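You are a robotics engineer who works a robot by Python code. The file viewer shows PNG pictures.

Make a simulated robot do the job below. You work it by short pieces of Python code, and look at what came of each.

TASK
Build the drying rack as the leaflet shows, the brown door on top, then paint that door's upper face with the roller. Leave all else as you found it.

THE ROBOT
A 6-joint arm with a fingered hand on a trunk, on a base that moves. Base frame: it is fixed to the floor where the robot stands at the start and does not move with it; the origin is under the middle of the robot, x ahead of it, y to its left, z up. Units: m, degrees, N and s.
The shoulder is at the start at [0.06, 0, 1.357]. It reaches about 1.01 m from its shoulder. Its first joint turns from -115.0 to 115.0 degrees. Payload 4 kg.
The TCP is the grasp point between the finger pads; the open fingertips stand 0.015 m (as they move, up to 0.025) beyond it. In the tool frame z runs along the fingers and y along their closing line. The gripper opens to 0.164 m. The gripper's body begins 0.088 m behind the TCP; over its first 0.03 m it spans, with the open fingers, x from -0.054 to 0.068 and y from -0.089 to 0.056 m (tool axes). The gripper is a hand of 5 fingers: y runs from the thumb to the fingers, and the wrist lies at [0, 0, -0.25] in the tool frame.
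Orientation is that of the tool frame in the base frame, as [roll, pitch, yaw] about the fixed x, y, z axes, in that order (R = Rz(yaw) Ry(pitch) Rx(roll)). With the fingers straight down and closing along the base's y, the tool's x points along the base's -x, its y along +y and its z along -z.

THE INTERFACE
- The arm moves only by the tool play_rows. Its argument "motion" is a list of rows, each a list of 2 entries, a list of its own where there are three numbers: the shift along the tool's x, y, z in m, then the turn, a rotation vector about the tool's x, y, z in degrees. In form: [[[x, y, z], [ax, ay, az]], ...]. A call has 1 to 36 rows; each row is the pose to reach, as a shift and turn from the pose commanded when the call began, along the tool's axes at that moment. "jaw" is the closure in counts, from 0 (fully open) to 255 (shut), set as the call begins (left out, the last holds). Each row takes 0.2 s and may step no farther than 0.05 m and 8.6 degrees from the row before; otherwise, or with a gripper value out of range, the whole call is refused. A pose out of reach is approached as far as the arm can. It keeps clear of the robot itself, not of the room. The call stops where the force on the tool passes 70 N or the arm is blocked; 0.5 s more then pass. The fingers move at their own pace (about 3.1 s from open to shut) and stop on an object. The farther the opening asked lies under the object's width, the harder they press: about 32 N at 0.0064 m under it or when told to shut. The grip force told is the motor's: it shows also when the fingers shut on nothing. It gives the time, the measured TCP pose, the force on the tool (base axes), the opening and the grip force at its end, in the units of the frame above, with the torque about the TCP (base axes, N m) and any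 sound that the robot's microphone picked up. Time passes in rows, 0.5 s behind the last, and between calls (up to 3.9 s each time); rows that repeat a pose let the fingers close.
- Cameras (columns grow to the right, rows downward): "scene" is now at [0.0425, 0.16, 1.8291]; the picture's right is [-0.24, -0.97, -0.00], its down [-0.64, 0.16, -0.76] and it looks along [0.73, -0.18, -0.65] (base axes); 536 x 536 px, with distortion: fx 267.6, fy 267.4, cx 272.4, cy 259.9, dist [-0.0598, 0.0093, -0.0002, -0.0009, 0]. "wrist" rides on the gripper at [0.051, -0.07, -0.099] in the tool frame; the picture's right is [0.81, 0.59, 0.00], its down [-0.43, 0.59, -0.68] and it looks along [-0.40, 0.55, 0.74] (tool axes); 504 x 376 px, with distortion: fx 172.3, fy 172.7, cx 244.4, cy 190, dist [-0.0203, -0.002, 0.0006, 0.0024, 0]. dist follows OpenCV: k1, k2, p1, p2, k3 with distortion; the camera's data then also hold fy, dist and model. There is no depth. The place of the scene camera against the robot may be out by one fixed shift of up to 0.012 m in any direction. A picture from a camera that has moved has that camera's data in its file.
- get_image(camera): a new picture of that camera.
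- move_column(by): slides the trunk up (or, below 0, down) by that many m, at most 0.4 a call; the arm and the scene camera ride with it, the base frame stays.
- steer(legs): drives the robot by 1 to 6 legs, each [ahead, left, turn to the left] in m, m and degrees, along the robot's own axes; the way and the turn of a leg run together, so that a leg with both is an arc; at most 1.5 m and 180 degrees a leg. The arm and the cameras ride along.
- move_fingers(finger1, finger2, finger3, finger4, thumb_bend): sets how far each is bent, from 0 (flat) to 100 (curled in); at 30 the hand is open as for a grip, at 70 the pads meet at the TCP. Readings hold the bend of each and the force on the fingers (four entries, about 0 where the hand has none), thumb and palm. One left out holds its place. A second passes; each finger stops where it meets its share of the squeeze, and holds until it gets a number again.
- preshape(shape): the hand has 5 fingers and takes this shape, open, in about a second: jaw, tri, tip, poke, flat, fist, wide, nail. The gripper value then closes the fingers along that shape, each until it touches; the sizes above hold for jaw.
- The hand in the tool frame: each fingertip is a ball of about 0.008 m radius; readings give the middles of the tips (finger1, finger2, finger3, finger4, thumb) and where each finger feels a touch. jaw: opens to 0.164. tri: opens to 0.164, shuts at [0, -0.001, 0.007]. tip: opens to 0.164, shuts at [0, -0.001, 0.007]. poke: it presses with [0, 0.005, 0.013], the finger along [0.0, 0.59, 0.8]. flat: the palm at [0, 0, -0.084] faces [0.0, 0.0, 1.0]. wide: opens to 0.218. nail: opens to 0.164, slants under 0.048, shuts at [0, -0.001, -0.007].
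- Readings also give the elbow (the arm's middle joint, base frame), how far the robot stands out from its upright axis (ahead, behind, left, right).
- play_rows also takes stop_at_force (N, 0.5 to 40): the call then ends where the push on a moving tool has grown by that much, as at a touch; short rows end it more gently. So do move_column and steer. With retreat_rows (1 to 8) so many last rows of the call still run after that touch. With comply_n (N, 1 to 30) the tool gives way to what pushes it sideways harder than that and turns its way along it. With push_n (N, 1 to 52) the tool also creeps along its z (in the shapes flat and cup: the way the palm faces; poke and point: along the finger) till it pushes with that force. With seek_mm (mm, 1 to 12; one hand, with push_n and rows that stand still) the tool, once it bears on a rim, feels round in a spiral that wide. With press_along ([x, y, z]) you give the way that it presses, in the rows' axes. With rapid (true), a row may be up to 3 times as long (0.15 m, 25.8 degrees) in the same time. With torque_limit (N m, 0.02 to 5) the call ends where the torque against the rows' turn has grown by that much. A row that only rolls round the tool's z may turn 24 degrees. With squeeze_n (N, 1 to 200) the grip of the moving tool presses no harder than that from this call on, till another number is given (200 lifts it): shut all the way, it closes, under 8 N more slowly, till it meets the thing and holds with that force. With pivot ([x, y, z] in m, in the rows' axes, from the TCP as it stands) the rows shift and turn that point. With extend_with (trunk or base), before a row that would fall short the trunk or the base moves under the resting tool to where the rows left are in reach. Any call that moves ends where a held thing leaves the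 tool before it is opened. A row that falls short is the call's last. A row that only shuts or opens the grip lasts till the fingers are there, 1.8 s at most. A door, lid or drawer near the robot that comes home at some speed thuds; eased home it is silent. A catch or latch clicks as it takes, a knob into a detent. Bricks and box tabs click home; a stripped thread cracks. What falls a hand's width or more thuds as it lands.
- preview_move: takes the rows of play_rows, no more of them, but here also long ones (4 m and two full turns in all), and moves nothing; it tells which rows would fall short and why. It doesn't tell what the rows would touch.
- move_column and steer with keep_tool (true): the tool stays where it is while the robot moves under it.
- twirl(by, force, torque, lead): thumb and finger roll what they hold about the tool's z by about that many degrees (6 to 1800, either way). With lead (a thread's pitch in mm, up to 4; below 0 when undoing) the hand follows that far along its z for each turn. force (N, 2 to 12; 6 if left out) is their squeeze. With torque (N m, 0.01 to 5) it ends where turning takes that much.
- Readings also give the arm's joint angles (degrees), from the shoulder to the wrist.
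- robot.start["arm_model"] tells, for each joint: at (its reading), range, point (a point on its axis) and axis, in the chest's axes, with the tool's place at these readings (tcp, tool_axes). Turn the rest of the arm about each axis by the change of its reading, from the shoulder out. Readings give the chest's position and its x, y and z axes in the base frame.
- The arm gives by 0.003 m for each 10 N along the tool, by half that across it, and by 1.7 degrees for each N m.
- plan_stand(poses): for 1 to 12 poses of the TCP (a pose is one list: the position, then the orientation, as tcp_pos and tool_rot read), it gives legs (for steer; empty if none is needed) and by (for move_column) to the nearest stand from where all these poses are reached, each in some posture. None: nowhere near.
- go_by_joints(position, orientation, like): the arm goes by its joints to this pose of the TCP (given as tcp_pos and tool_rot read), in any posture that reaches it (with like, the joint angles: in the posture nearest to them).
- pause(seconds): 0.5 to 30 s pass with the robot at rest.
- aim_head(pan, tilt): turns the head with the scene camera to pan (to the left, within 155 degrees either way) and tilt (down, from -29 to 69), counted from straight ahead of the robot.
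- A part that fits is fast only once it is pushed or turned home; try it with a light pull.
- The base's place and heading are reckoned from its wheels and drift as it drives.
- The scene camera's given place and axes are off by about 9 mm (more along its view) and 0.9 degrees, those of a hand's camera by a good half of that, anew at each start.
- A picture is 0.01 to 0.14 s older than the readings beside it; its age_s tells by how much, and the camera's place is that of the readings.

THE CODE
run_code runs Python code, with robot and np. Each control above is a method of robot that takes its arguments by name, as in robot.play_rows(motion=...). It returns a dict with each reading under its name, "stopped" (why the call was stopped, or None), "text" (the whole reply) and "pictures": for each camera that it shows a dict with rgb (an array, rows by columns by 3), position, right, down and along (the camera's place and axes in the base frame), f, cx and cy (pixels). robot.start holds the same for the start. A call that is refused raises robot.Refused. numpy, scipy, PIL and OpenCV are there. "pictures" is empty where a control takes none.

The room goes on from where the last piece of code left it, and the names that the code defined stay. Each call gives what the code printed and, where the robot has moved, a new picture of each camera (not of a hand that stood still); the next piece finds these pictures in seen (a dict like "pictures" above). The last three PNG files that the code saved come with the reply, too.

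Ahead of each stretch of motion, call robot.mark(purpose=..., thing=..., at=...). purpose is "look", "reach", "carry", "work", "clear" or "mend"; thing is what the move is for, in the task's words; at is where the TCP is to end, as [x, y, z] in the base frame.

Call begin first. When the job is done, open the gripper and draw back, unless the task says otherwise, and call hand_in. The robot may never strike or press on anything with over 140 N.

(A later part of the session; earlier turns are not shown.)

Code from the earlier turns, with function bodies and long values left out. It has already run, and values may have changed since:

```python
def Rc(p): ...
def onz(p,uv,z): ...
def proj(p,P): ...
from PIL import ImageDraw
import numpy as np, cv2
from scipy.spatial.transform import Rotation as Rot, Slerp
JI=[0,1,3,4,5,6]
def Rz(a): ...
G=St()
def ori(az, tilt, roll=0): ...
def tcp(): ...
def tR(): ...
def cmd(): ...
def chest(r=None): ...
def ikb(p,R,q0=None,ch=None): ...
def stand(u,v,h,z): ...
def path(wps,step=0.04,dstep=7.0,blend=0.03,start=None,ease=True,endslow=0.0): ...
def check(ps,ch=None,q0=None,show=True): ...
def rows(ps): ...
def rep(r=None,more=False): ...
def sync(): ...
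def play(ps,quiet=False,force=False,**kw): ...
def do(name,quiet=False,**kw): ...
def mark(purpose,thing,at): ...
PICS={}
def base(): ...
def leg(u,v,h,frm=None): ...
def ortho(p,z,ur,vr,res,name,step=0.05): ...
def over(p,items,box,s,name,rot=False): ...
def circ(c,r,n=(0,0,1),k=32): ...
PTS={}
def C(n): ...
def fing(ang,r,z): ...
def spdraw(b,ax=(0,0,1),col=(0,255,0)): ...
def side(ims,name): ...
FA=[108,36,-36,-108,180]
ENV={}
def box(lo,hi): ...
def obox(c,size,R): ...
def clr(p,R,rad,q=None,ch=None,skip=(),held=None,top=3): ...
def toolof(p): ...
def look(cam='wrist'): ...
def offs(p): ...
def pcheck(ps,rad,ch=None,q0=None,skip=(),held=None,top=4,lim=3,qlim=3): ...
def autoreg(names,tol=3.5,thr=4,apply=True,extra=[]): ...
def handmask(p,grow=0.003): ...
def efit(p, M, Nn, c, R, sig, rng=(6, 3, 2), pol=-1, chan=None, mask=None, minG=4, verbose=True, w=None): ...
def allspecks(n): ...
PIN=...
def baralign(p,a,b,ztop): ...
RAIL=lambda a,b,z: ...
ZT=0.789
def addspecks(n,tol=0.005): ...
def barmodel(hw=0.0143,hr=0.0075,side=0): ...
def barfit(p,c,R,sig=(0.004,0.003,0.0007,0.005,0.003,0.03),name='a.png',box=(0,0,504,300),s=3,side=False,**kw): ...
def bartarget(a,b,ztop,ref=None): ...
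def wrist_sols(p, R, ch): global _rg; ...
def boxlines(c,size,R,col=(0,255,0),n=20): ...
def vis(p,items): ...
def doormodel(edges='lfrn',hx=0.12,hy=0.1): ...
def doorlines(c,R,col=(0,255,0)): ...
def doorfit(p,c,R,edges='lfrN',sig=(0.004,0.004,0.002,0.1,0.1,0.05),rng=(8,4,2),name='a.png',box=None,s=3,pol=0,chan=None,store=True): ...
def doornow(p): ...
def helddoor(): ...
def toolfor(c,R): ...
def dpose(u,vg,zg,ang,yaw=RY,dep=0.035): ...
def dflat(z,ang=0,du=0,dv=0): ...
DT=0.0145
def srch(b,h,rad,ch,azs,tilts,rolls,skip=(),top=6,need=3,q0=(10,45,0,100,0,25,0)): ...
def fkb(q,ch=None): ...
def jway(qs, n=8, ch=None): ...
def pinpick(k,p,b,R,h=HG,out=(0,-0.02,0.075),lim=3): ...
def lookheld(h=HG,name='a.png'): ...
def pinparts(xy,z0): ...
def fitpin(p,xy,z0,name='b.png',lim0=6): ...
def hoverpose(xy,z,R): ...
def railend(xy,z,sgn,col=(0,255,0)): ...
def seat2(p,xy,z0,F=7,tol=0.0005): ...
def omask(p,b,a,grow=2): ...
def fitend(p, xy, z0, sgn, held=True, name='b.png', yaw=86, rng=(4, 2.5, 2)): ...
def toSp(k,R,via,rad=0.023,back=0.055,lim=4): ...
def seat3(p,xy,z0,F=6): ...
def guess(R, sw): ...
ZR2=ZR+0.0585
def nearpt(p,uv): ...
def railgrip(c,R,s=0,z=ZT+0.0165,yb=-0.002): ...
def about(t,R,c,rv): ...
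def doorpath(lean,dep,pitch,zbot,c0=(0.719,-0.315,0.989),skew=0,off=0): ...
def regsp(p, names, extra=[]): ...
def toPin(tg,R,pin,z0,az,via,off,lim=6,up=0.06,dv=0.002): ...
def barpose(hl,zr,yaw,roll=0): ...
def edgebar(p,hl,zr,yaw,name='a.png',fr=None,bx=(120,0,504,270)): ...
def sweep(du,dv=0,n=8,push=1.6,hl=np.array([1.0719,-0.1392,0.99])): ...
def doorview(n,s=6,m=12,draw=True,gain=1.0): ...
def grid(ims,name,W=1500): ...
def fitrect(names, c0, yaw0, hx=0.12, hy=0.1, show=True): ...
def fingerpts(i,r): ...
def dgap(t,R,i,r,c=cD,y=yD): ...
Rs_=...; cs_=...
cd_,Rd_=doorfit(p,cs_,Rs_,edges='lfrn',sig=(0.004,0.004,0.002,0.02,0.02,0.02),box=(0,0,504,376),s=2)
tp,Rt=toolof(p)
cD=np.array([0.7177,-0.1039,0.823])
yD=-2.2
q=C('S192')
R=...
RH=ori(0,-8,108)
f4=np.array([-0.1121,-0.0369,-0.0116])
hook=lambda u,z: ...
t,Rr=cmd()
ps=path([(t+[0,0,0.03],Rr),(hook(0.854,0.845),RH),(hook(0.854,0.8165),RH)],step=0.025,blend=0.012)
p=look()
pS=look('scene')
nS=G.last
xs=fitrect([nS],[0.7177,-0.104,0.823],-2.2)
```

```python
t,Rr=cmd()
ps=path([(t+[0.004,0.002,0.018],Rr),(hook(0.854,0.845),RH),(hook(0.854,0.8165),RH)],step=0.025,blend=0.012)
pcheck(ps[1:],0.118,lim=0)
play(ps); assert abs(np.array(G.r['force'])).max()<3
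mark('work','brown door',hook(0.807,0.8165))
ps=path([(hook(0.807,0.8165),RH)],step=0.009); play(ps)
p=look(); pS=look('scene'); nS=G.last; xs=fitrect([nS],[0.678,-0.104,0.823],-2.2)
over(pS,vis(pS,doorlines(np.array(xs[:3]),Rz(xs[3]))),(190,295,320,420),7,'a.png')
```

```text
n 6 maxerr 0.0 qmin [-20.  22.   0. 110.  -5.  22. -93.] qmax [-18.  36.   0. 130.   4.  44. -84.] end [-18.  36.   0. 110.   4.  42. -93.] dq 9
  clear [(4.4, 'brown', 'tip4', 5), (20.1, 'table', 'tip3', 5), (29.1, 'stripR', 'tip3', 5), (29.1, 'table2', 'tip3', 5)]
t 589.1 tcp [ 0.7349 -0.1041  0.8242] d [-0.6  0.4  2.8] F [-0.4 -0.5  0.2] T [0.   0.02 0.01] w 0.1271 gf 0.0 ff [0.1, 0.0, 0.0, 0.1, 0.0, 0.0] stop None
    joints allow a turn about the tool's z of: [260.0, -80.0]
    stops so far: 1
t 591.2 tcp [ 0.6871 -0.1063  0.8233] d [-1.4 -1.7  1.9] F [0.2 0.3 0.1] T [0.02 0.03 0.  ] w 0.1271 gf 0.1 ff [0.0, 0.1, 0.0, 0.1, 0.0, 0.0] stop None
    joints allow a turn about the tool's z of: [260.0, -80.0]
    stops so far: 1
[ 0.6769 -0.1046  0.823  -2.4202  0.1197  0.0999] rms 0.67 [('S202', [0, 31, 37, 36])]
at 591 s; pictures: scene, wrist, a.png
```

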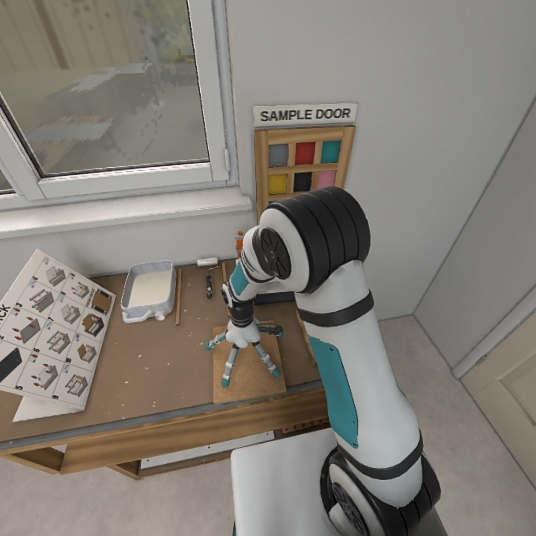

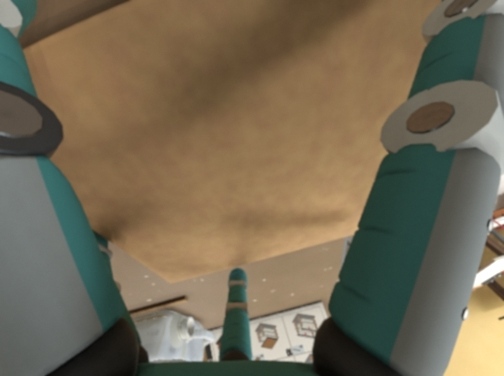

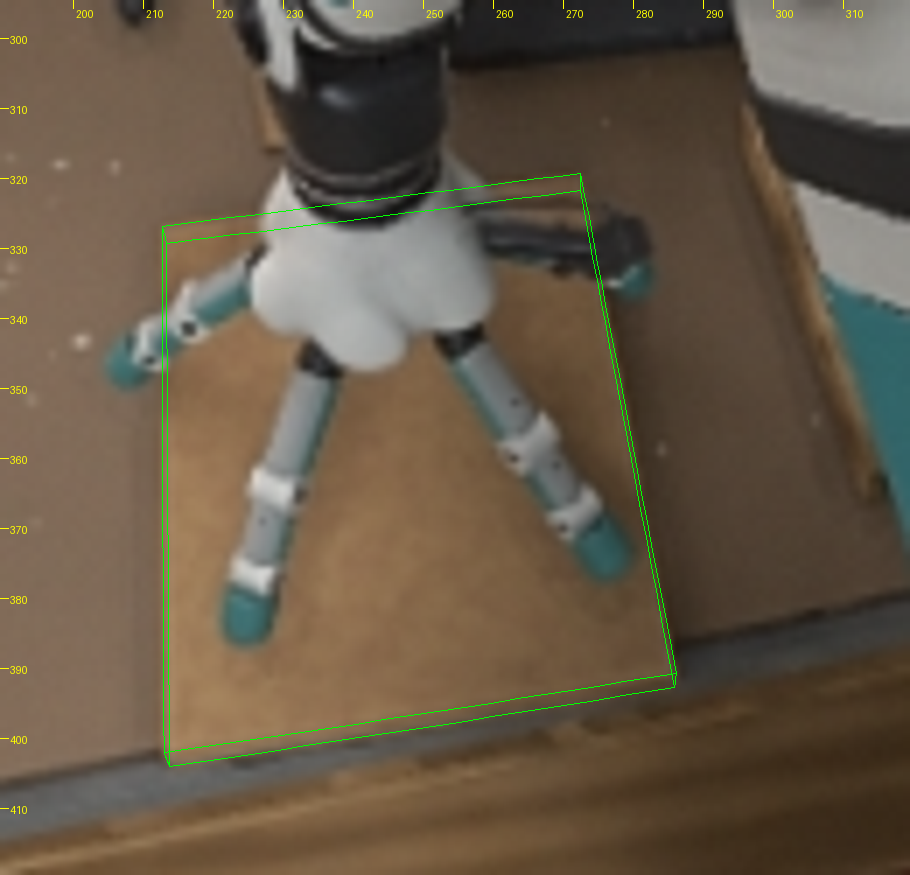

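```python
cD=np.array([0.677,-0.1046,0.823]); yD=-2.4; ENV['brown']=obox(cD-[0,0,DT/2],[0.24,0.2,DT],Rz(yD))
RP=ori(yD,78,108); eF=cD+Rz(yD)@[-0.12,0,0]
for bu in (-0.03,-0.08):
  for bz in (0.80,0.87,0.94):
    ch=stand(bu,-0.125,0,bz); o=[]
    for t,R in ((eF+[-0.04,0,0.0],RP),(eF+[0.034,0,0.012],RP),(np.array([0.64,-0.13,1.02]),ori(-3,92,108)),(np.array([0.885,-0.257,1.02]),ori(-4,92,108))):
        q,e=ikb(t,R,[0,10,0,120,0,-50,-108],ch); o.append((round(float(e),1),q[JI].round(0).astype(int).tolist()))
    print(bu,bz,o)
ims=[]
for n in PICS:
    q=C(n); P=np.array([-0.45,-0.15,0.1]); z=(P-q['position'])@Rc(q)
    if z[2]>0.8*np.hypot(z[0],z[1]):
        uv=proj(q,P)[0]; h,w=q['rgb'].shape[:2]
        if 20<uv[0]<w-20 and 20<uv[1]<h-20: ims.append(n)
print(ims)
L=[(np.array([[-0.42,-0.45,0],[-0.42,0.2,0],[0.2,0.2,0],[0.2,-0.45,0],[-0.42,-0.45,0]]),(255,0,0))]
L=[(np.concatenate([np.linspace(a,b,20) for a,b in zip(L[0][0][:-1],L[0][0][1:])]),(255,0,0))]
if ims: grid([over(C(n),vis(C(n),L),(0,0,C(n)['rgb'].shape[1],C(n)['rgb'].shape[0]),1,None) for n in ims[:9]],'a.png',1620)
```

```text
-0.03 0.8 [(32.7, [-9, -12, 147, 23, -32, -125]), (0.0, [-6, -4, 141, 15, -36, -118]), (0.0, [-1, -9, 125, 9, -28, -116]), (0.0, [11, 32, 74, -22, -19, -87])]
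-0.03 0.87 [(45.2, [-10, 4, 147, 18, -48, -117]), (0.0, [-6, 7, 143, 11, -48, -114]), (0.0, [-1, -4, 131, 7, -39, -113]), (0.0, [11, 35, 79, -15, -27, -94])]
-0.03 0.94 [(37.8, [-9, 22, 147, 14, -68, -111]), (0.0, [-6, 20, 142, 10, -60, -111]), (0.0, [-1, 4, 134, 5, -51, -112]), (0.0, [11, 39, 82, -12, -34, -98])]
-0.08 0.8 [(0.0, [-7, -6, 145, 15, -38, -118]), (0.0, [-5, 4, 132, 14, -35, -118]), (0.0, [-1, -1, 117, 9, -28, -116]), (0.0, [10, 41, 58, -27, -13, -81])]
-0.08 0.87 [(0.0, [-7, 6, 147, 12, -51, -113]), (0.0, [-5, 13, 134, 11, -45, -114]), (0.0, [-1, 4, 122, 6, -39, -113]), (0.0, [10, 44, 65, -17, -21, -92])]
-0.08 0.94 [(0.0, [-7, 21, 145, 10, -64, -110]), (0.0, [-5, 24, 133, 9, -56, -112]), (0.0, [-1, 11, 126, 5, -49, -112]), (0.0, [10, 47, 68, -13, -28, -97])]
['W25', 'W26', 'S63', 'W65', 'W66', 'W67', 'S68', 'S73', 'S75', 'S77', 'S79', 'S83', 'S85', 'S87', 'S89', 'S91', 'S93', 'S101', 'S106', 'S110', 'S114', 'S117', 'S123', 'S125', 'W127', 'W128', 'W129', 'W130', 'W167', 'W169', 'W170', 'W171']
at 591 s; pictures: a.png
```

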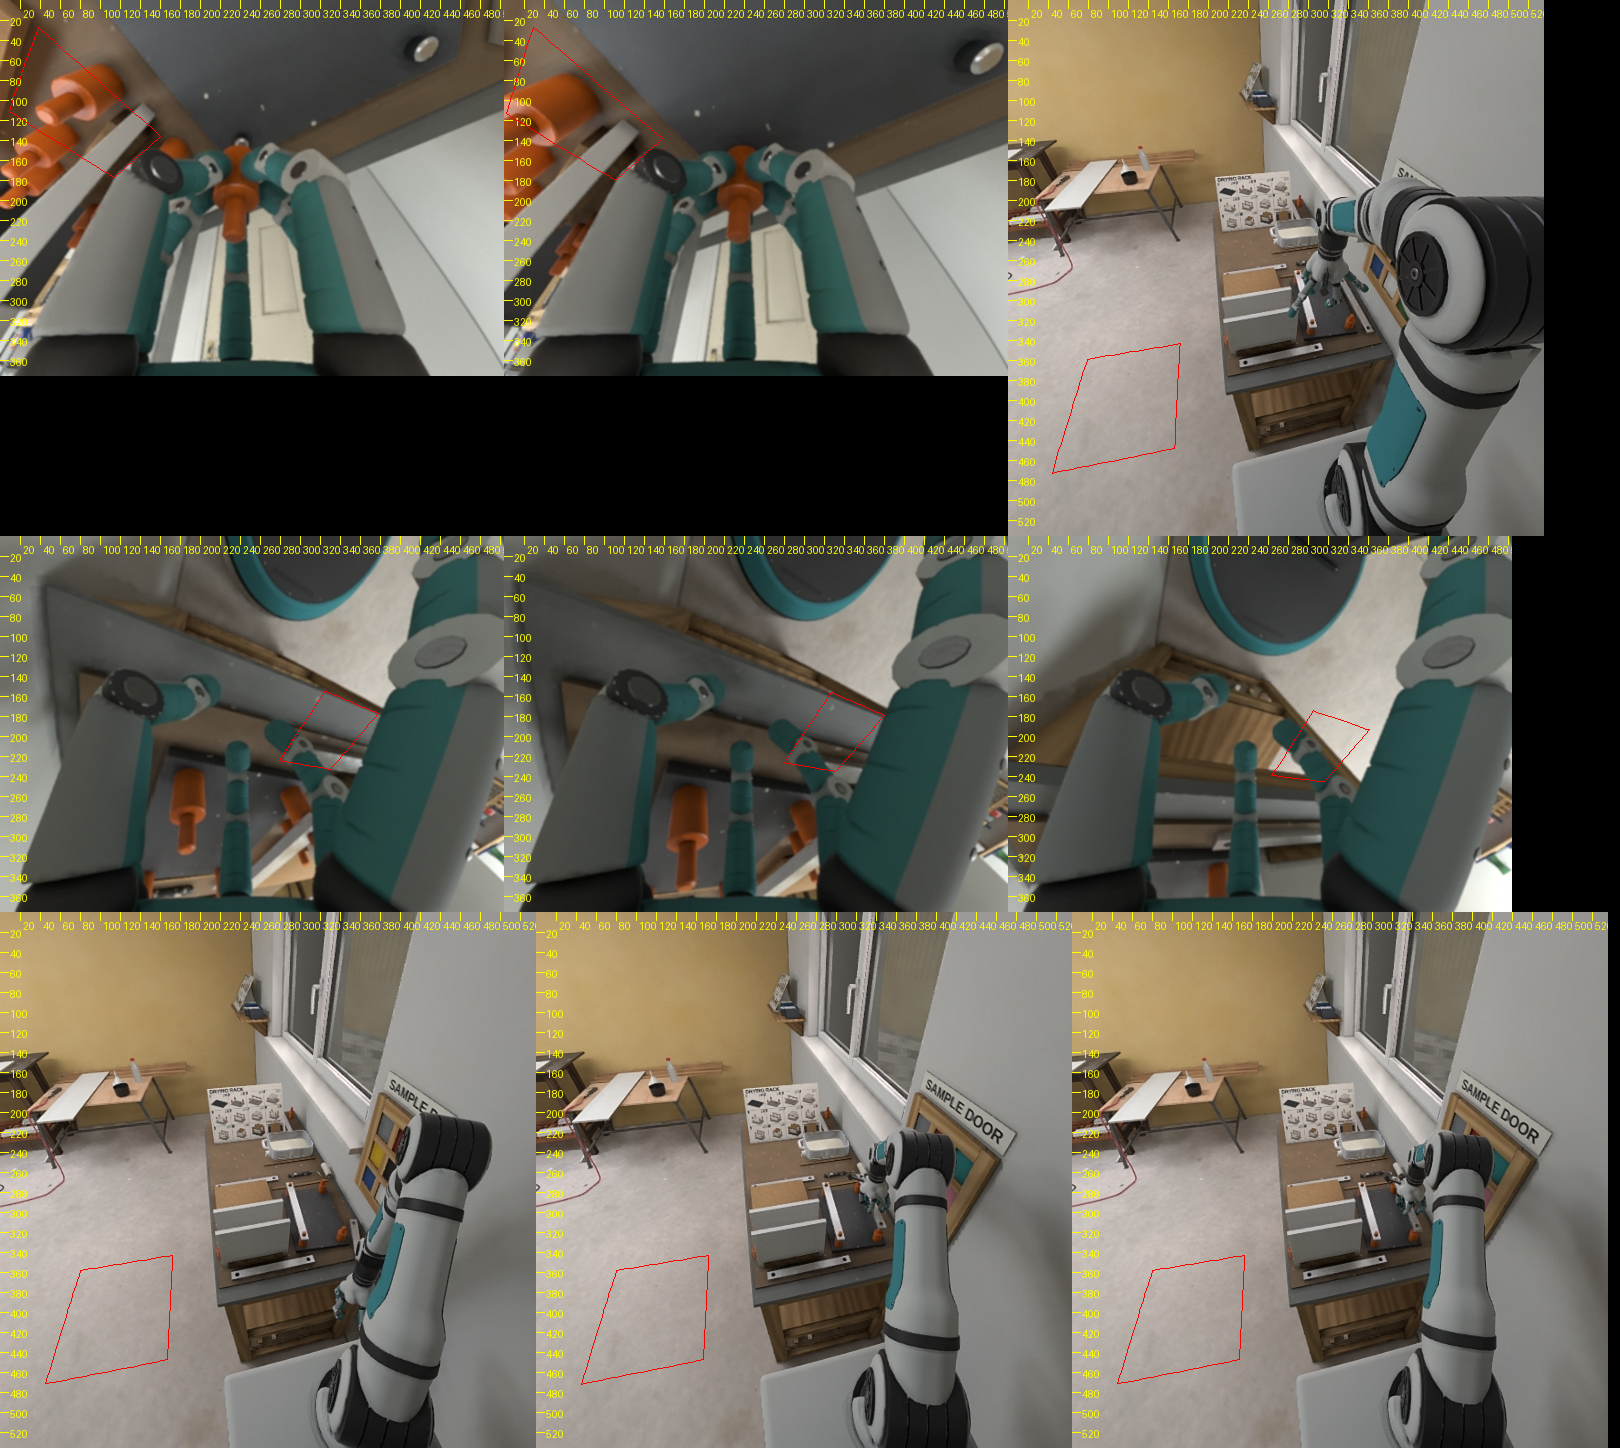

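```python
t,Rr=cmd(); b0=base(); chN=stand(-0.12,-0.125,0,0.92)
pre=eF+Rz(yD)@[-0.055,0,0.003]; qpre,e=ikb(pre,RP,[0,10,0,130,0,-50,-108],chN); print(qpre.round(0),e)
qa=np.array([qpre[0],12,0,118,0,35,-108.]); ta,Ra=fkb(qa); print(ta,Ra[:,2])
ps=path([(t+[0.006,0,0.03],Rr),(ta,Ra)],step=0.04,blend=0.02); pcheck(ps[1:],0.118,lim=2)
mark('reach','brown door',eF+[0.034,0,0.012]); play(ps,quiet=True)
do('preshape',shape='jaw',quiet=True)
do('steer',legs=[leg(-0.12,-0.125,0)],quiet=True); sync(); G.stand=18
do('move_column',by=0.92-chest()[0][2],quiet=True); sync(); print(base(),chest()[0],tcp(),G.r['joint angles'])
do('aim_head',pan=-12,tilt=28,quiet=True); pS=look('scene'); nS=G.last
L=doorlines(cD,Rz(yD))+[l for k in PIN for l in spdraw(np.r_[PIN[k],ZR2])]+[(circ(PTS[k],0.004),(255,0,0)) for k in PTS if k[0]=='t']
over(pS,vis(pS,L),(130,190,380,370),5,'a.png')
```

```text
[  -7.   18.    0.  142.   10.  -58. -112.] 8.219254269535098e-06
[ 0.8036 -0.2048  0.979 ] [ 0.2569  0.0273 -0.966 ]
n 7 maxerr 0.0 qmin [ -20.   12.    0.  118.   -1.   35. -108.] qmax [ -7.  27.   0. 119.   4.  42. -92.] end [  -7.   12.    0.  118.    0.   35. -108.] dq 4
  clear [(0.6, 'railN3', 'tip3', 4), (8.3, 'doorL2', 'tip3', 3), (24.5, 'NL3', 'tip3', 3), (30.3, 'brown', 'tip3', 0)]
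Traceback (most recent call last):
  File "code248", line 4, in <module>
    ps=path([(t+[0.006,0,0.03],Rr),(ta,Ra)],step=0.04,blend=0.02); pcheck(ps[1:],0.118,lim=2)
                                                                   ~~~~~~^^^^^^^^^^^^^^^^^^^^
  File "code44", line 10, in pcheck
    assert o[0][0]>=lim and E.max()<2 and min(qmargin(q) for q in Q)>=qlim,'path not clear'
           ^^^^^^^^^^^^^^^^^^^^^^^^^^^^^^^^^^^^^^^^^^^^^^^^^^^^^^^^^^^^^^^
AssertionError: path not clear
at 591 s; pictures: none, as the robot has not moved
```

```python
qa=np.array([qpre[0],4,0,128,0,40,-108.]); ta,Ra=fkb(qa); print(ta,Ra[:,2])
ps=path([(t+[0.006,0,0.03],Rr),(ta,Ra)],step=0.04,blend=0.02); pcheck(ps[1:],0.118,lim=15)
mark('reach','brown door',eF+[0.034,0,0.012]); play(ps,quiet=True)
do('preshape',shape='jaw',quiet=True)
do('steer',legs=[leg(-0.12,-0.125,0)],quiet=True); sync(); G.stand=18
do('move_column',by=0.92-chest()[0][2],quiet=True); sync(); print(base(),chest()[0],tcp(),G.r['joint angles'])
do('aim_head',pan=-12,tilt=28,quiet=True); pS=look('scene'); nS=G.last
L=doorlines(cD,Rz(yD))+[l for k in PIN for l in spdraw(np.r_[PIN[k],ZR2])]+[(circ(PTS[k],0.004),(255,0,0)) for k in PTS if k[0]=='t']
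over(pS,vis(pS,L),(130,190,380,370),5,'a.png')
```

```text
[ 0.718  -0.2145  0.9736] [ 0.138   0.0139 -0.9903]
n 6 maxerr 0.0 qmin [ -19.    4.    0.  119.   -0.   40. -108.] qmax [ -7.  26.   0. 128.   4.  42. -92.] end [  -7.    4.    0.  128.    0.   40. -108.] dq 6
  clear [(29.8, 'brown', 'tip3', 0), (38.2, 'doorL2', 'tip3', 2), (50.6, 'doorL1', 'tip3', 1), (58.6, 'table', 'tip3', 0)]
[-0.1161 -0.1236  0.0113] [-0.114  -0.1245  0.9212] [ 0.3658 -0.0769  0.7794] [-6.8, 3.8, 0.0, 128.6, -0.2, 39.5, -107.8]
at 601 s; pictures: scene, wrist, a.png
```

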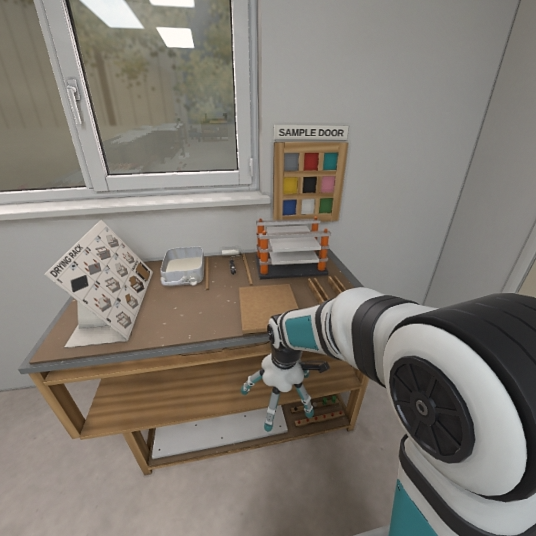

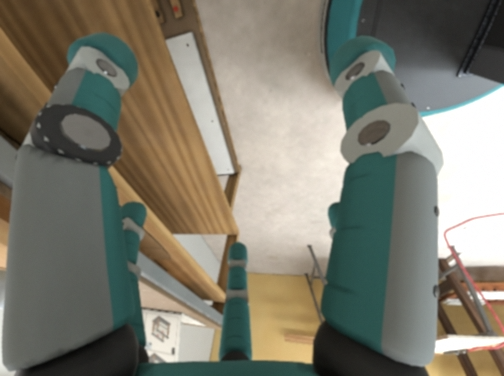

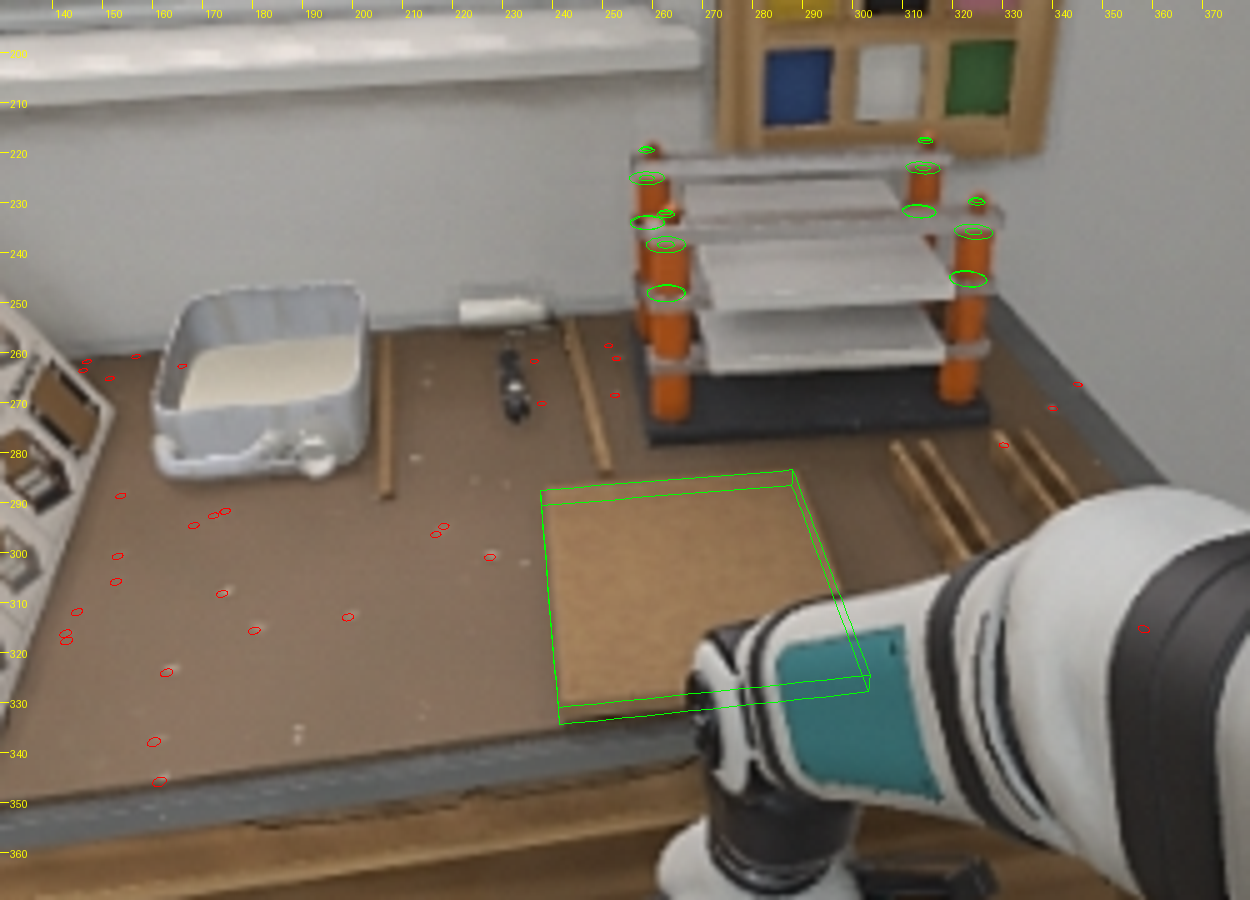

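```python
ob=autoreg([nS],apply=True); xs=fitrect([nS],cD,yD); print(base())
ENV['apron']=box([0.57,-0.52,0.45],[1.16,0.65,0.75])
q0=np.array(G.r['joint angles']); pre=eF+Rz(yD)@[-0.055,0,0.003]; qpre,e=ikb(pre,RP,[0,10,0,130,0,-50,-108]); print(qpre.round(0))
qm=np.array([q0[0],4,0,141,0,-25,-108.])
w=jway([q0,qm,qpre],n=8); ps=path(w,step=0.04,dstep=7,blend=0.01)
Q=pcheck(ps,0.06,lim=5); print(np.array([x for x,r in ps])[::2].round(3)); print(Q[:,JI].round(0))
r=robot.preview_move(motion=rows(ps)); print(r['text'][:600])
```

```text
['t1', 't2', 't3', 't4', 't5', 't6', 'ta58', 'tb1']
stand [-4.34  2.34 -0.3 ] res [[-0.0, -0.2], [-0.0, 0.0], [-0.1, 0.4], [-0.3, 0.1], [0.1, -0.2], [-0.6, 0.2], [1.0, -1.5], [0.2, 0.0]]
[ 0.675  -0.1042  0.8229 -3.3234  0.1195  0.0999] rms 0.27 [('S203', [0, 40, 29, 0])]
[-0.121  -0.1162 -0.2871]
[  -6.   18.    0.  142.    9.  -58. -111.]
n 13 maxerr 0.0 qmin [  -7.    4.    0.  129.   -0.  -58. -111.] qmax [  -6.   18.    0.  142.    9.   37. -108.] end [  -6.   18.    0.  142.    9.  -58. -111.] dq 11
  clear [(39.1, 'brown', 'tip4', 10), (51.6, 'table2', 'tip1', 12), (66.6, 'apron', 'tip1', 12), (70.6, 'table', 'tip1', 12)]
[[ 0.367 -0.071  0.778]
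 [ 0.4   -0.066  0.776]
 [ 0.436 -0.062  0.786]
 [ 0.463 -0.059  0.807]
 [ 0.481 -0.058  0.836]
 [ 0.5   -0.081  0.828]
 [ 0.502 -0.097  0.826]]
[[  -7.    4.  129.   -0.   37. -108.]
 [  -7.    4.  130.   -0.   31. -108.]
 [  -7.    4.  132.   -0.   23. -108.]
 [  -7.    4.  133.   -0.   15. -108.]
 [  -7.    4.  135.   -0.    7. -108.]
 [  -7.    4.  136.   -0.   -1. -108.]
 [  -7.    4.  138.   -0.   -9. -108.]
 [  -7.    4.  140.   -0.  -17. -108.]
 [  -7.    4.  141.    0.  -26. -108.]
 [  -6.    9.  141.    3.  -37. -109.]
 [  -6.   13.  142.    6.  -48. -110.]
 [  -6.   17.  142.    8.  -55. -111.]
 [  -6.   18.  142.    9.  -58. -111.]]
every row is in reach
fingertips at the last pose, as now bent (base frame): [[0.505, -0.073, 0.753], [0.497, 0.033, 0.752], [0.514, 0.067, 0.851], [0.534, -0.018, 0.911], [0.528, -0.104, 0.85]]
at 601 s; pictures: scene, wrist
```

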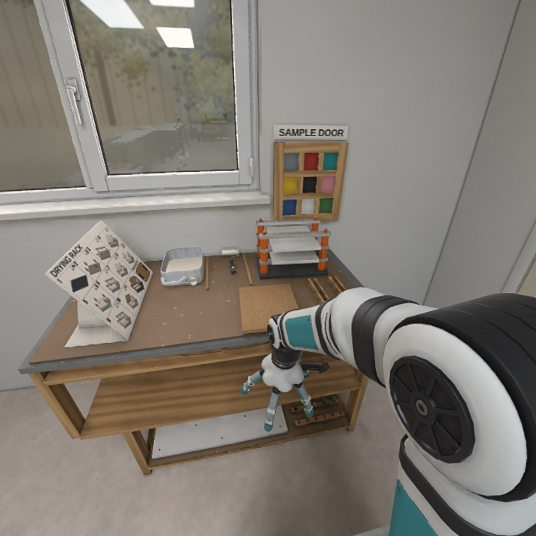

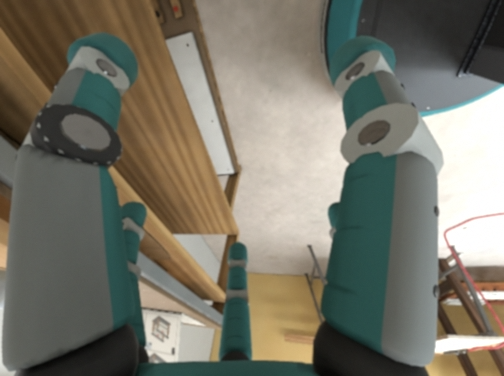

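```python
play(ps,jaw=168); rep(more=True); p=look(); nW=G.last; pS=look('scene'); nS=G.last
over(p,vis(p,doorlines(cD,Rz(yD))),(0,0,504,376),2.5,'a.png')
```

```text
t 604.5 tcp [ 0.5026 -0.0975  0.8246] d [ 0.4 -0.2 -1.4] F [ 0.2  0.3 -0.7] T [-0.02 -0.02  0.03] w 0.0554 gf 0.0 ff [0.0, 0.0, 0.0, 0.0, 0.0, 0.1] stop None
    joints allow a turn about the tool's z of: [280.0, -60.0]
    stops so far: 1
t 604.5 tcp [ 0.5026 -0.0975  0.8246] d [ 0.4 -0.2 -1.4] F [ 0.2  0.3 -0.7] T [-0.02 -0.02  0.03] w 0.0554 gf 0.0 ff [0.0, 0.0, 0.0, 0.0, 0.0, 0.1] stop None
    bend: [56.0, 56.0, 57.0, 56.0, 56.0]
    fingertips: [[0.0339, -0.0115, 0.0071], [0.0201, 0.0285, 0.0075], [-0.021, 0.0293, 0.0071], [-0.034, -0.0106, 0.0067], [0.0, -0.0357, 0.0059]]
    joint angles: [-6.1, 17.9, 0.0, 142.5, 9.6, -58.6, -111.3]
    joints allow a turn about the tool's z of: [280.0, -60.0]
    robot x, y, heading: [-0.1066, -0.1143, 6.7]
    chest position: [-0.1042, -0.1149, 0.9211]
    stops so far: 1
Traceback (most recent call last):
  File "code251", line 2, in <module>
    over(p,vis(p,doorlines(cD,Rz(yD))),(0,0,504,376),2.5,'a.png')
    ~~~~^^^^^^^^^^^^^^^^^^^^^^^^^^^^^^^^^^^^^^^^^^^^^^^^^^^^^^^^^
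  File "code9", line 3, in over
    im=Image.fromarray(p['rgb']).crop(box); im=im.resize((im.width*s,im.height*s),Image.BICUBIC); d=ImageDraw.Draw(im)
                                               ~~~~~~~~~^^^^^^^^^^^^^^^^^^^^^^^^^^^^^^^^^^^^^^^^
TypeError: 'float' object cannot be interpreted as an integer
at 604 s; pictures: scene, wrist
```

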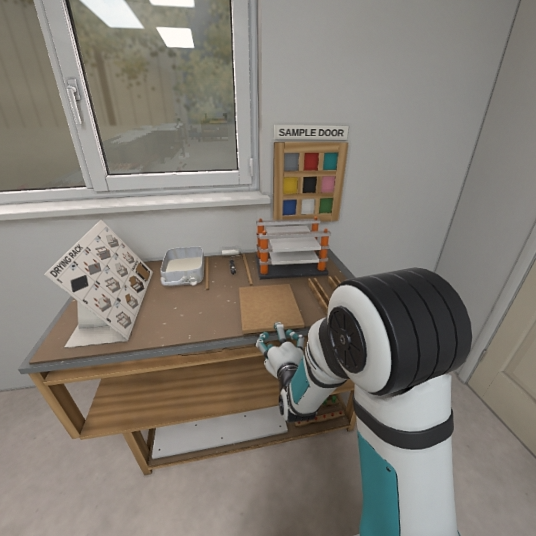

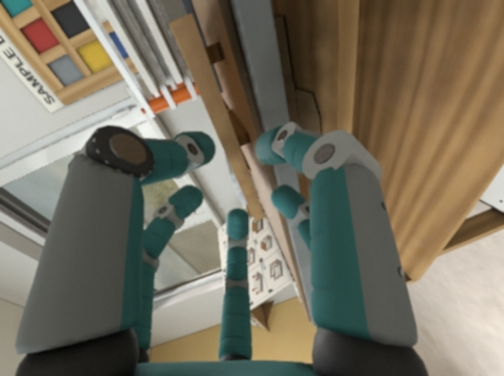

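```python
q=dict(p); q['rgb']=np.clip(p['rgb'].astype(np.float32)*1.5,0,255).astype(np.uint8)
a=over(q,[],(150,0,320,240),5,None); b=over(q,vis(p,doorlines(cD,Rz(yD))),(150,0,320,240),5,None); side([a,b],'a.png'); print(p['position'])
cs_,Rs_=doorfit(pS,cD,Rz(yD),edges='frn',sig=(0.004,0.004,0.0003,0.003,0.003,0.02),rng=(3,2,2),box=(225,275,320,350),s=8,name='b.png')
```

```text
[ 0.406  -0.1725  0.8134]
efit n 168 rms 0.11 shift [-2.6  0.2 -0. ] turn [ 0.04  0.01 -0.61]
door [ 0.6744 -0.1043  0.823 ] xyz [ 0.04  0.01 -3.01]
at 604 s; pictures: a.png, b.png
```

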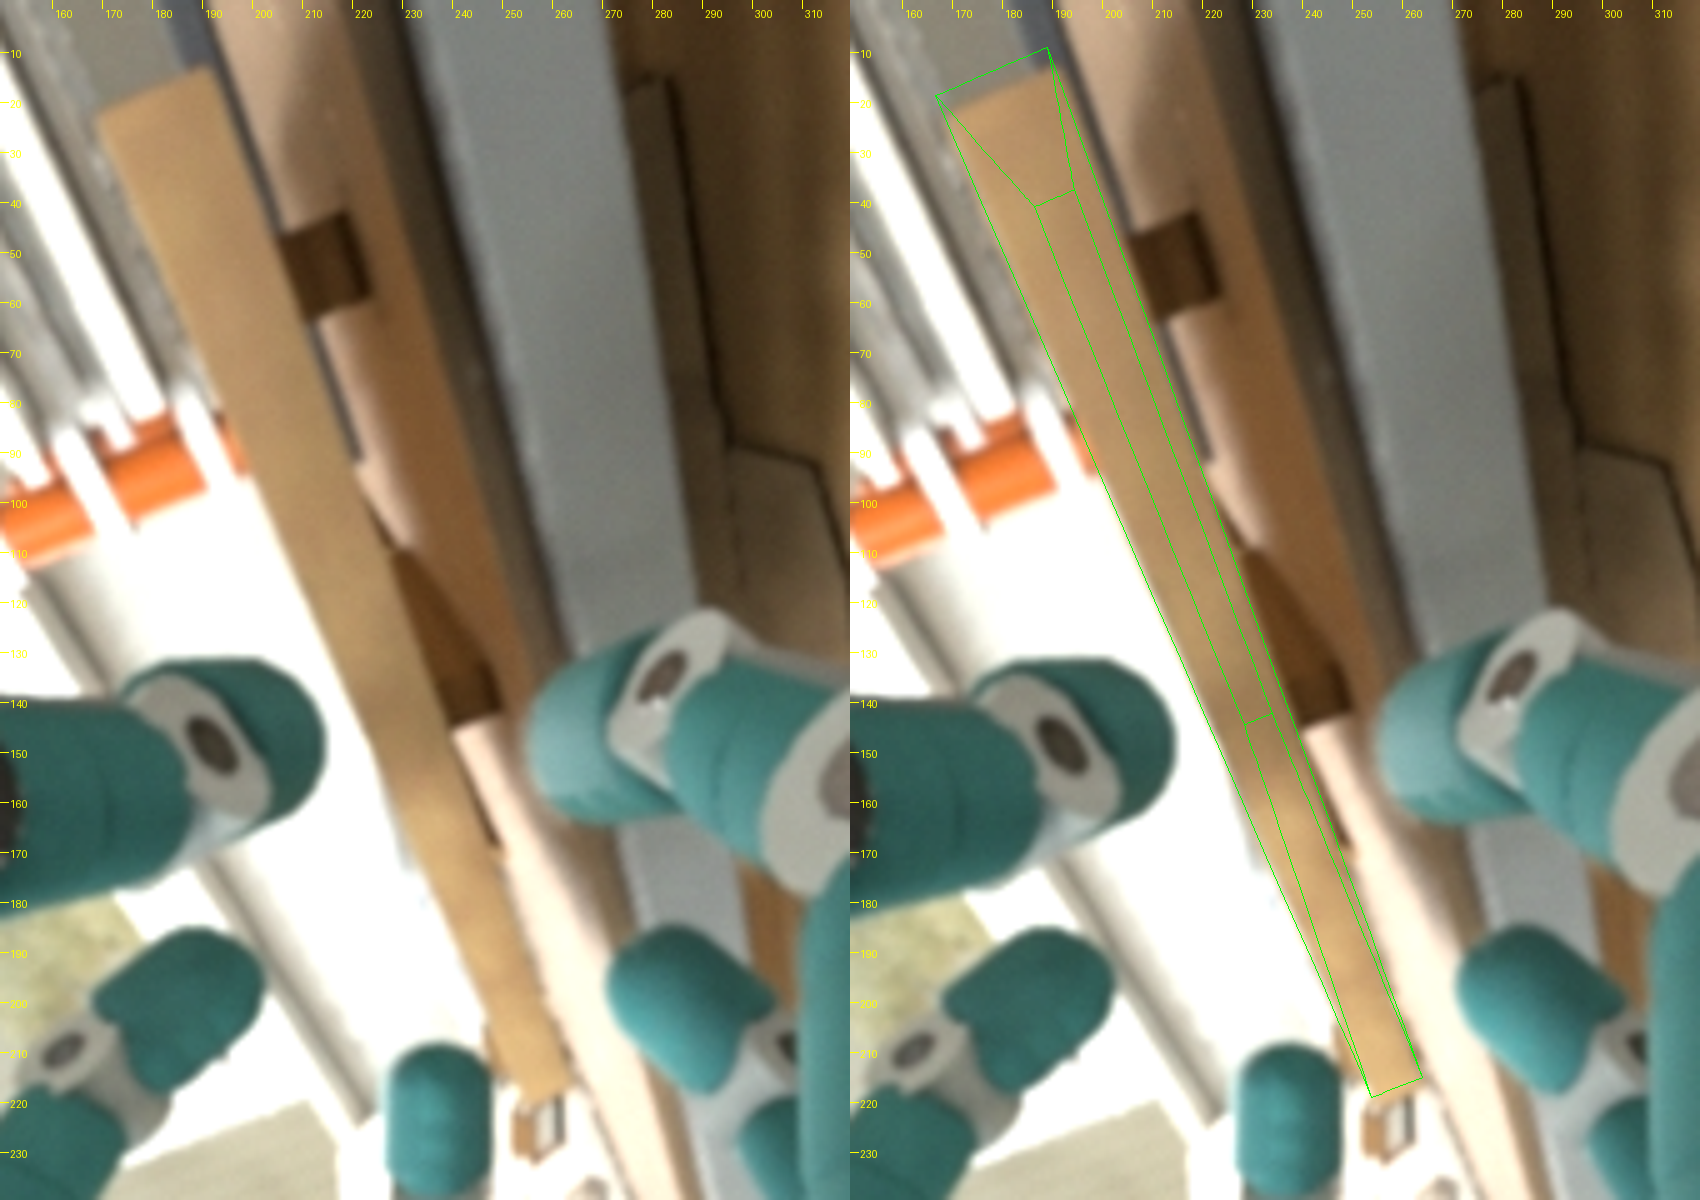

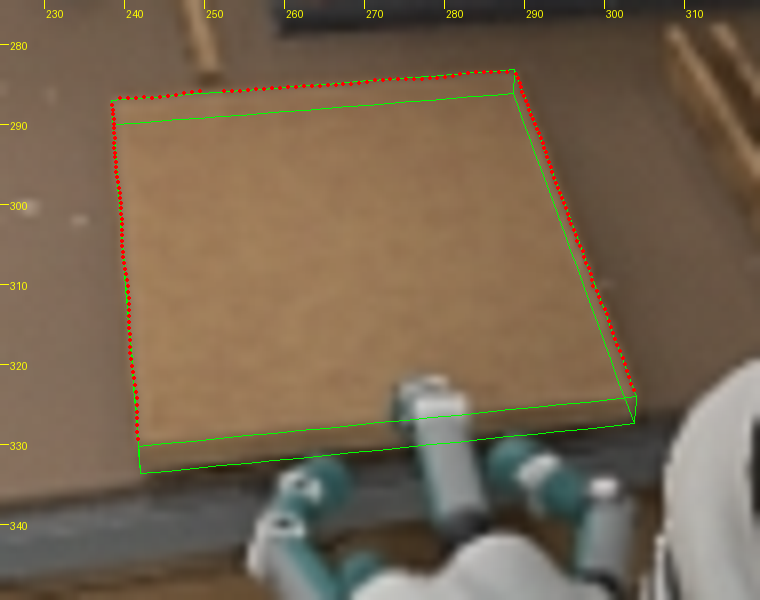

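```python
print(onz(p,[218.5,42],ZT),onz(p,[224,59],ZT),onz(p,[249.5,142],ZT),onz(p,[247,131],ZT))
def frontfit(p,c,R,sig=(0.004,0.004,0.003,0.02,0.003,0.02),rng=(6,3,2),name='a.png',box=(150,0,320,240)):
    ky=np.linspace(-.096,.096,50); kz=np.linspace(-.012,-.0025,8)
    M=np.r_[np.c_[ky*0-.12,ky,ky*0],np.c_[ky*0-.12,ky,ky*0-DT],np.c_[kz*0-.12,kz*0-.1,kz],np.c_[kz*0-.12,kz*0+.1,kz]]
    N=np.r_[np.tile([0,0,1.],(50,1)),np.tile([0,0,-1.],(50,1)),np.tile([0,-1.,0],(8,1)),np.tile([0,1.,0],(8,1))]
    W=np.r_[np.tile([0,1.,0],(100,1)),np.tile([0,0,1.],(16,1))]
    a=p['rgb'].astype(np.float32)
    c,R=efit(p,M,N,np.array(c,float),R,sig,rng=rng,pol=0,chan=a[...,0],mask=handmask(p,0.0),w=W,minG=3)
    print('front edge mid',(c+R@[-0.12,0,0]).round(4),'xyz',Rot.from_matrix(R).as_euler('xyz',degrees=True).round(2))
    if name:
        im=over(p,vis(p,doorlines(c,R)),box,4,None); d=ImageDraw.Draw(im)
        for e in (efit.E-box[:2]+.5)*4: d.ellipse([e[0]-1.5,e[1]-1.5,e[0]+1.5,e[1]+1.5],fill=(255,0,0))
        im.save(name)
    return c,R
cw,Rw=frontfit(p,cD+[0,0.002,0],Rz(-2.7)); o=offs(p); print(o)
tp,Rt=toolof(p); print((np.array(G.r['fingertips'])@Rt.T+tp).round(4))
```

```text
[[ 0.6362 -0.1839  0.789 ]] [[ 0.6351 -0.1689  0.789 ]] [[ 0.645  -0.0653  0.789 ]] [[ 0.6325 -0.0869  0.789 ]]
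efit n 104 rms 0.94 shift [-10.9  -9.   -0.9] turn [-0.1 -0.  -4.9]
front edge mid [ 0.5467 -0.0952  0.8221] xyz [-0.1  -0.01 -7.6 ]
[ 0.0003 -0.      0.0023]
[[ 0.5019 -0.1187  0.7941]
 [ 0.5043 -0.0765  0.7948]
 [ 0.5127 -0.0633  0.8328]
 [ 0.5159 -0.0974  0.8571]
 [ 0.5085 -0.1315  0.8332]]
at 604 s; pictures: a.png
```

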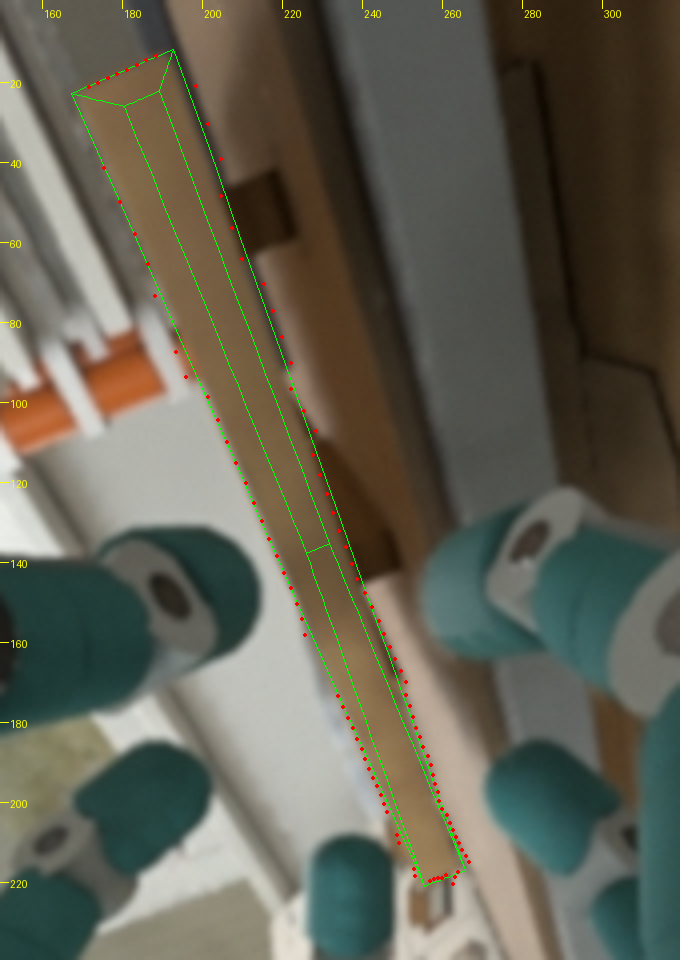

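```python
yD=-2.7; eF=np.array([0.5555,-0.0975,0.823]); tips=np.array(G.r['fingertips']); lo=tips[:2].mean(0)
RP2=ori(yD,70,108); o=np.array([0.0003,0,0.0018])
def bylo(u,z,R,lo_=None):
    lo_=lo if lo_ is None else lo_
    return np.array([u,eF[1]+(u-eF[0])*np.tan(np.radians(yD)),z])-R@lo_
for u in (0.545,0.56,0.58,0.592):
    t=bylo(u,0.7985,RP2); print(u,clr(t,RP2,0.036,top=3))
ps=path([(bylo(0.540,0.7975,RP2)+o,RP2)],step=0.015); check(ps); play(ps)
p=look(); tp,Rt=toolof(p); print(offs(p),(np.array(G.r['fingertips'])@Rt.T+tp).round(4))
over(p,vis(p,doorlines(eF+Rz(yD)@[0.12,0,0],Rz(yD))),(130,0,330,260),4,'a.png')
```

```text
0.545 [(4.4, 'brown', 'tip2'), (13.0, 'table2', 'tip1'), (26.5, 'table', 'tip1')]
0.56 [(2.3, 'brown', 'tip1'), (5.5, 'table2', 'tip1'), (11.9, 'table', 'tip1')]
0.58 [(-3.5, 'table', 'tip1'), (2.2, 'brown', 'tip0'), (2.4, 'table2', 'mid1')]
0.592 [(-5.3, 'table', 'tip1'), (2.1, 'table2', 'mid0'), (2.2, 'brown', 'tip0')]
n 5 maxerr 0.0 qmin [  -6.   17.    0.  134.    9.  -57. -114.] qmax [  -5.   18.    0.  141.   11.  -41. -111.] end [  -5.   17.    0.  134.   11.  -41. -114.] dq 6
t 605.8 tcp [ 0.5428 -0.0982  0.827 ] d [-0.4 -1.6 -1.4] F [ 0.3 -0.3  0.1] T [-0.03 -0.01  0.05] w 0.0555 gf 0.0 ff [0.0, 0.0, 0.1, 0.1, 0.0, 0.1] stop None
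    joints allow a turn about the tool's z of: [280.0, -60.0]
    stops so far: 1
[0.0012 0.002  0.0021] [[ 0.5378 -0.1199  0.7969]
 [ 0.5404 -0.0777  0.7976]
 [ 0.5539 -0.0649  0.8342]
 [ 0.5604 -0.0992  0.8575]
 [ 0.5496 -0.1331  0.8347]]
at 606 s; pictures: scene, wrist, a.png
```

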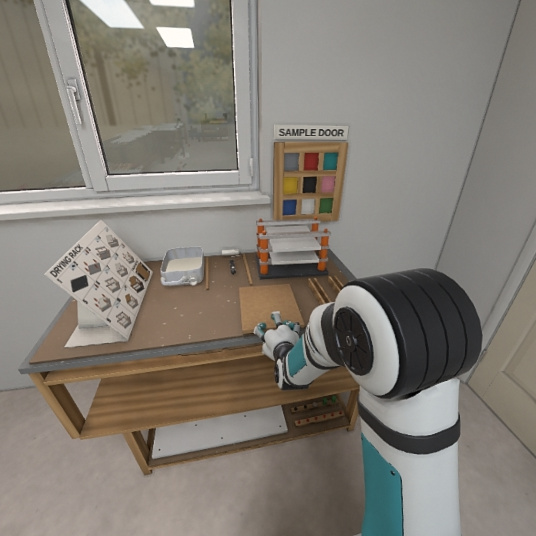

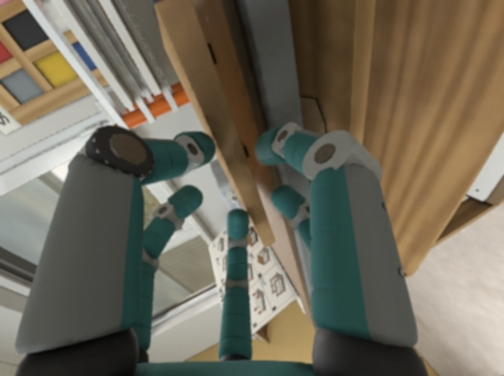

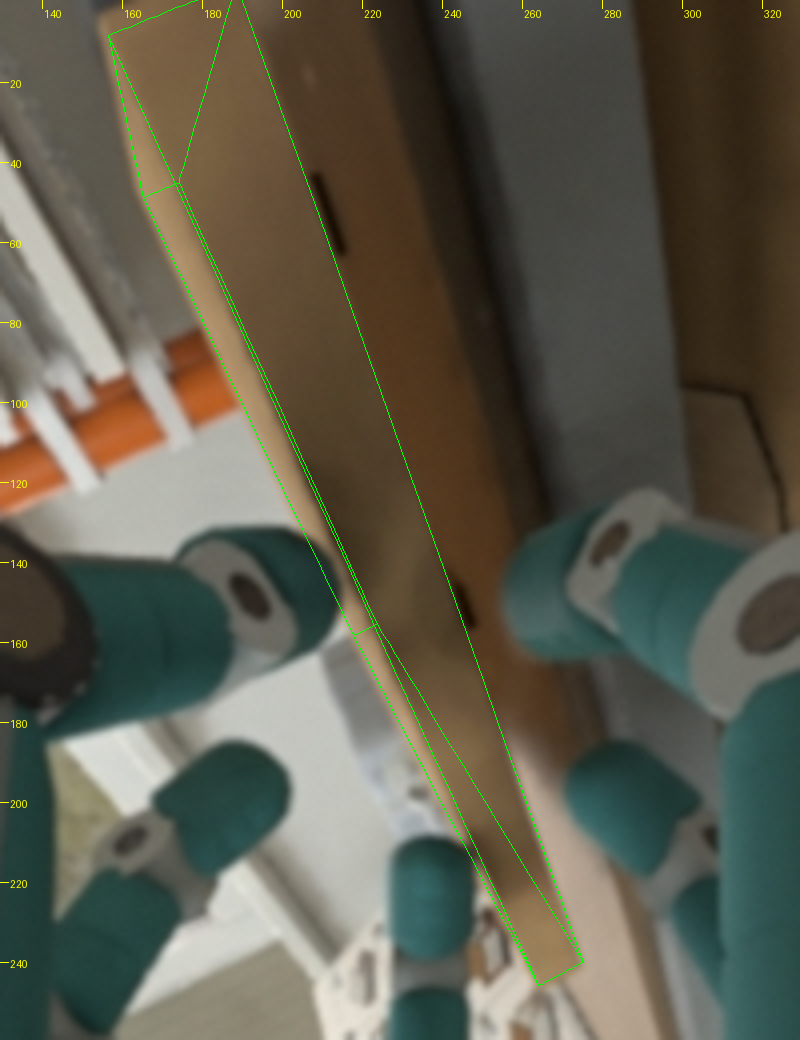

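```python
o=offs(p); RP3=ori(yD,68,108)
ps=path([(bylo(0.566,0.7985,RP2)+o,RP2),(bylo(0.592,0.7995,RP3)+o,RP3)],step=0.005,ease=False,blend=0.003); check(ps)
play(ps,stop_at_force=4.0)
p=look(); tp,Rt=toolof(p); print(offs(p),(np.array(G.r['fingertips'])@Rt.T+tp).round(4))
over(p,vis(p,doorlines(eF+Rz(yD)@[0.12,0,0],Rz(yD))),(100,0,340,300),4,'a.png')
pS=look('scene'); cs_,Rs_=doorfit(pS,cs_,Rs_,edges='frn',sig=(0.004,0.004,0.0003,0.003,0.003,0.02),rng=(3,2,2),name=None)
```

```text
n 11 maxerr 0.0 qmin [  -5.   17.    0.  124.   11.  -41. -115.] qmax [  -5.   22.    0.  133.   11.  -34. -114.] end [  -5.   22.    0.  124.   11.  -34. -115.] dq 1
t 608.6 tcp [ 0.5895 -0.0962  0.8297] d [-7.6  0.9 -0.8] F [-1.6 -0.6  1.2] T [0.04 0.09 0.02] w 0.0555 gf 0.0 ff [0.1, 1.7, 0.0, 0.1, 0.0, 0.0] stop stopped in row 11: the force on the tool changed by as much as was asked; the commanded pose now lies on the row's line, as far along as the tool got
    touch: [-, [0.0329, 0.0394, 0.0002], -, -, -]
    joints allow a turn about the tool's z of: [280.0, -50.0]
    stops so far: 1
    stopped in row 11: the force on the tool changed by as much as was asked; the commanded pose now lies on the row's line, as far along as the tool got
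[ 0.0016 -0.0007 -0.0002] [[ 0.5829 -0.1166  0.8006]
 [ 0.5841 -0.0738  0.8014]
 [ 0.6001 -0.0617  0.8376]
 [ 0.6073 -0.096   0.8606]
 [ 0.5959 -0.1299  0.8379]]
efit n 166 rms 0.39 shift [ 0.  -0.2  0. ] turn [0.02 0.01 0.01]
door [ 0.6744 -0.1045  0.823 ] xyz [ 0.06  0.02 -3.  ]
at 609 s; pictures: scene, wrist, a.png
```

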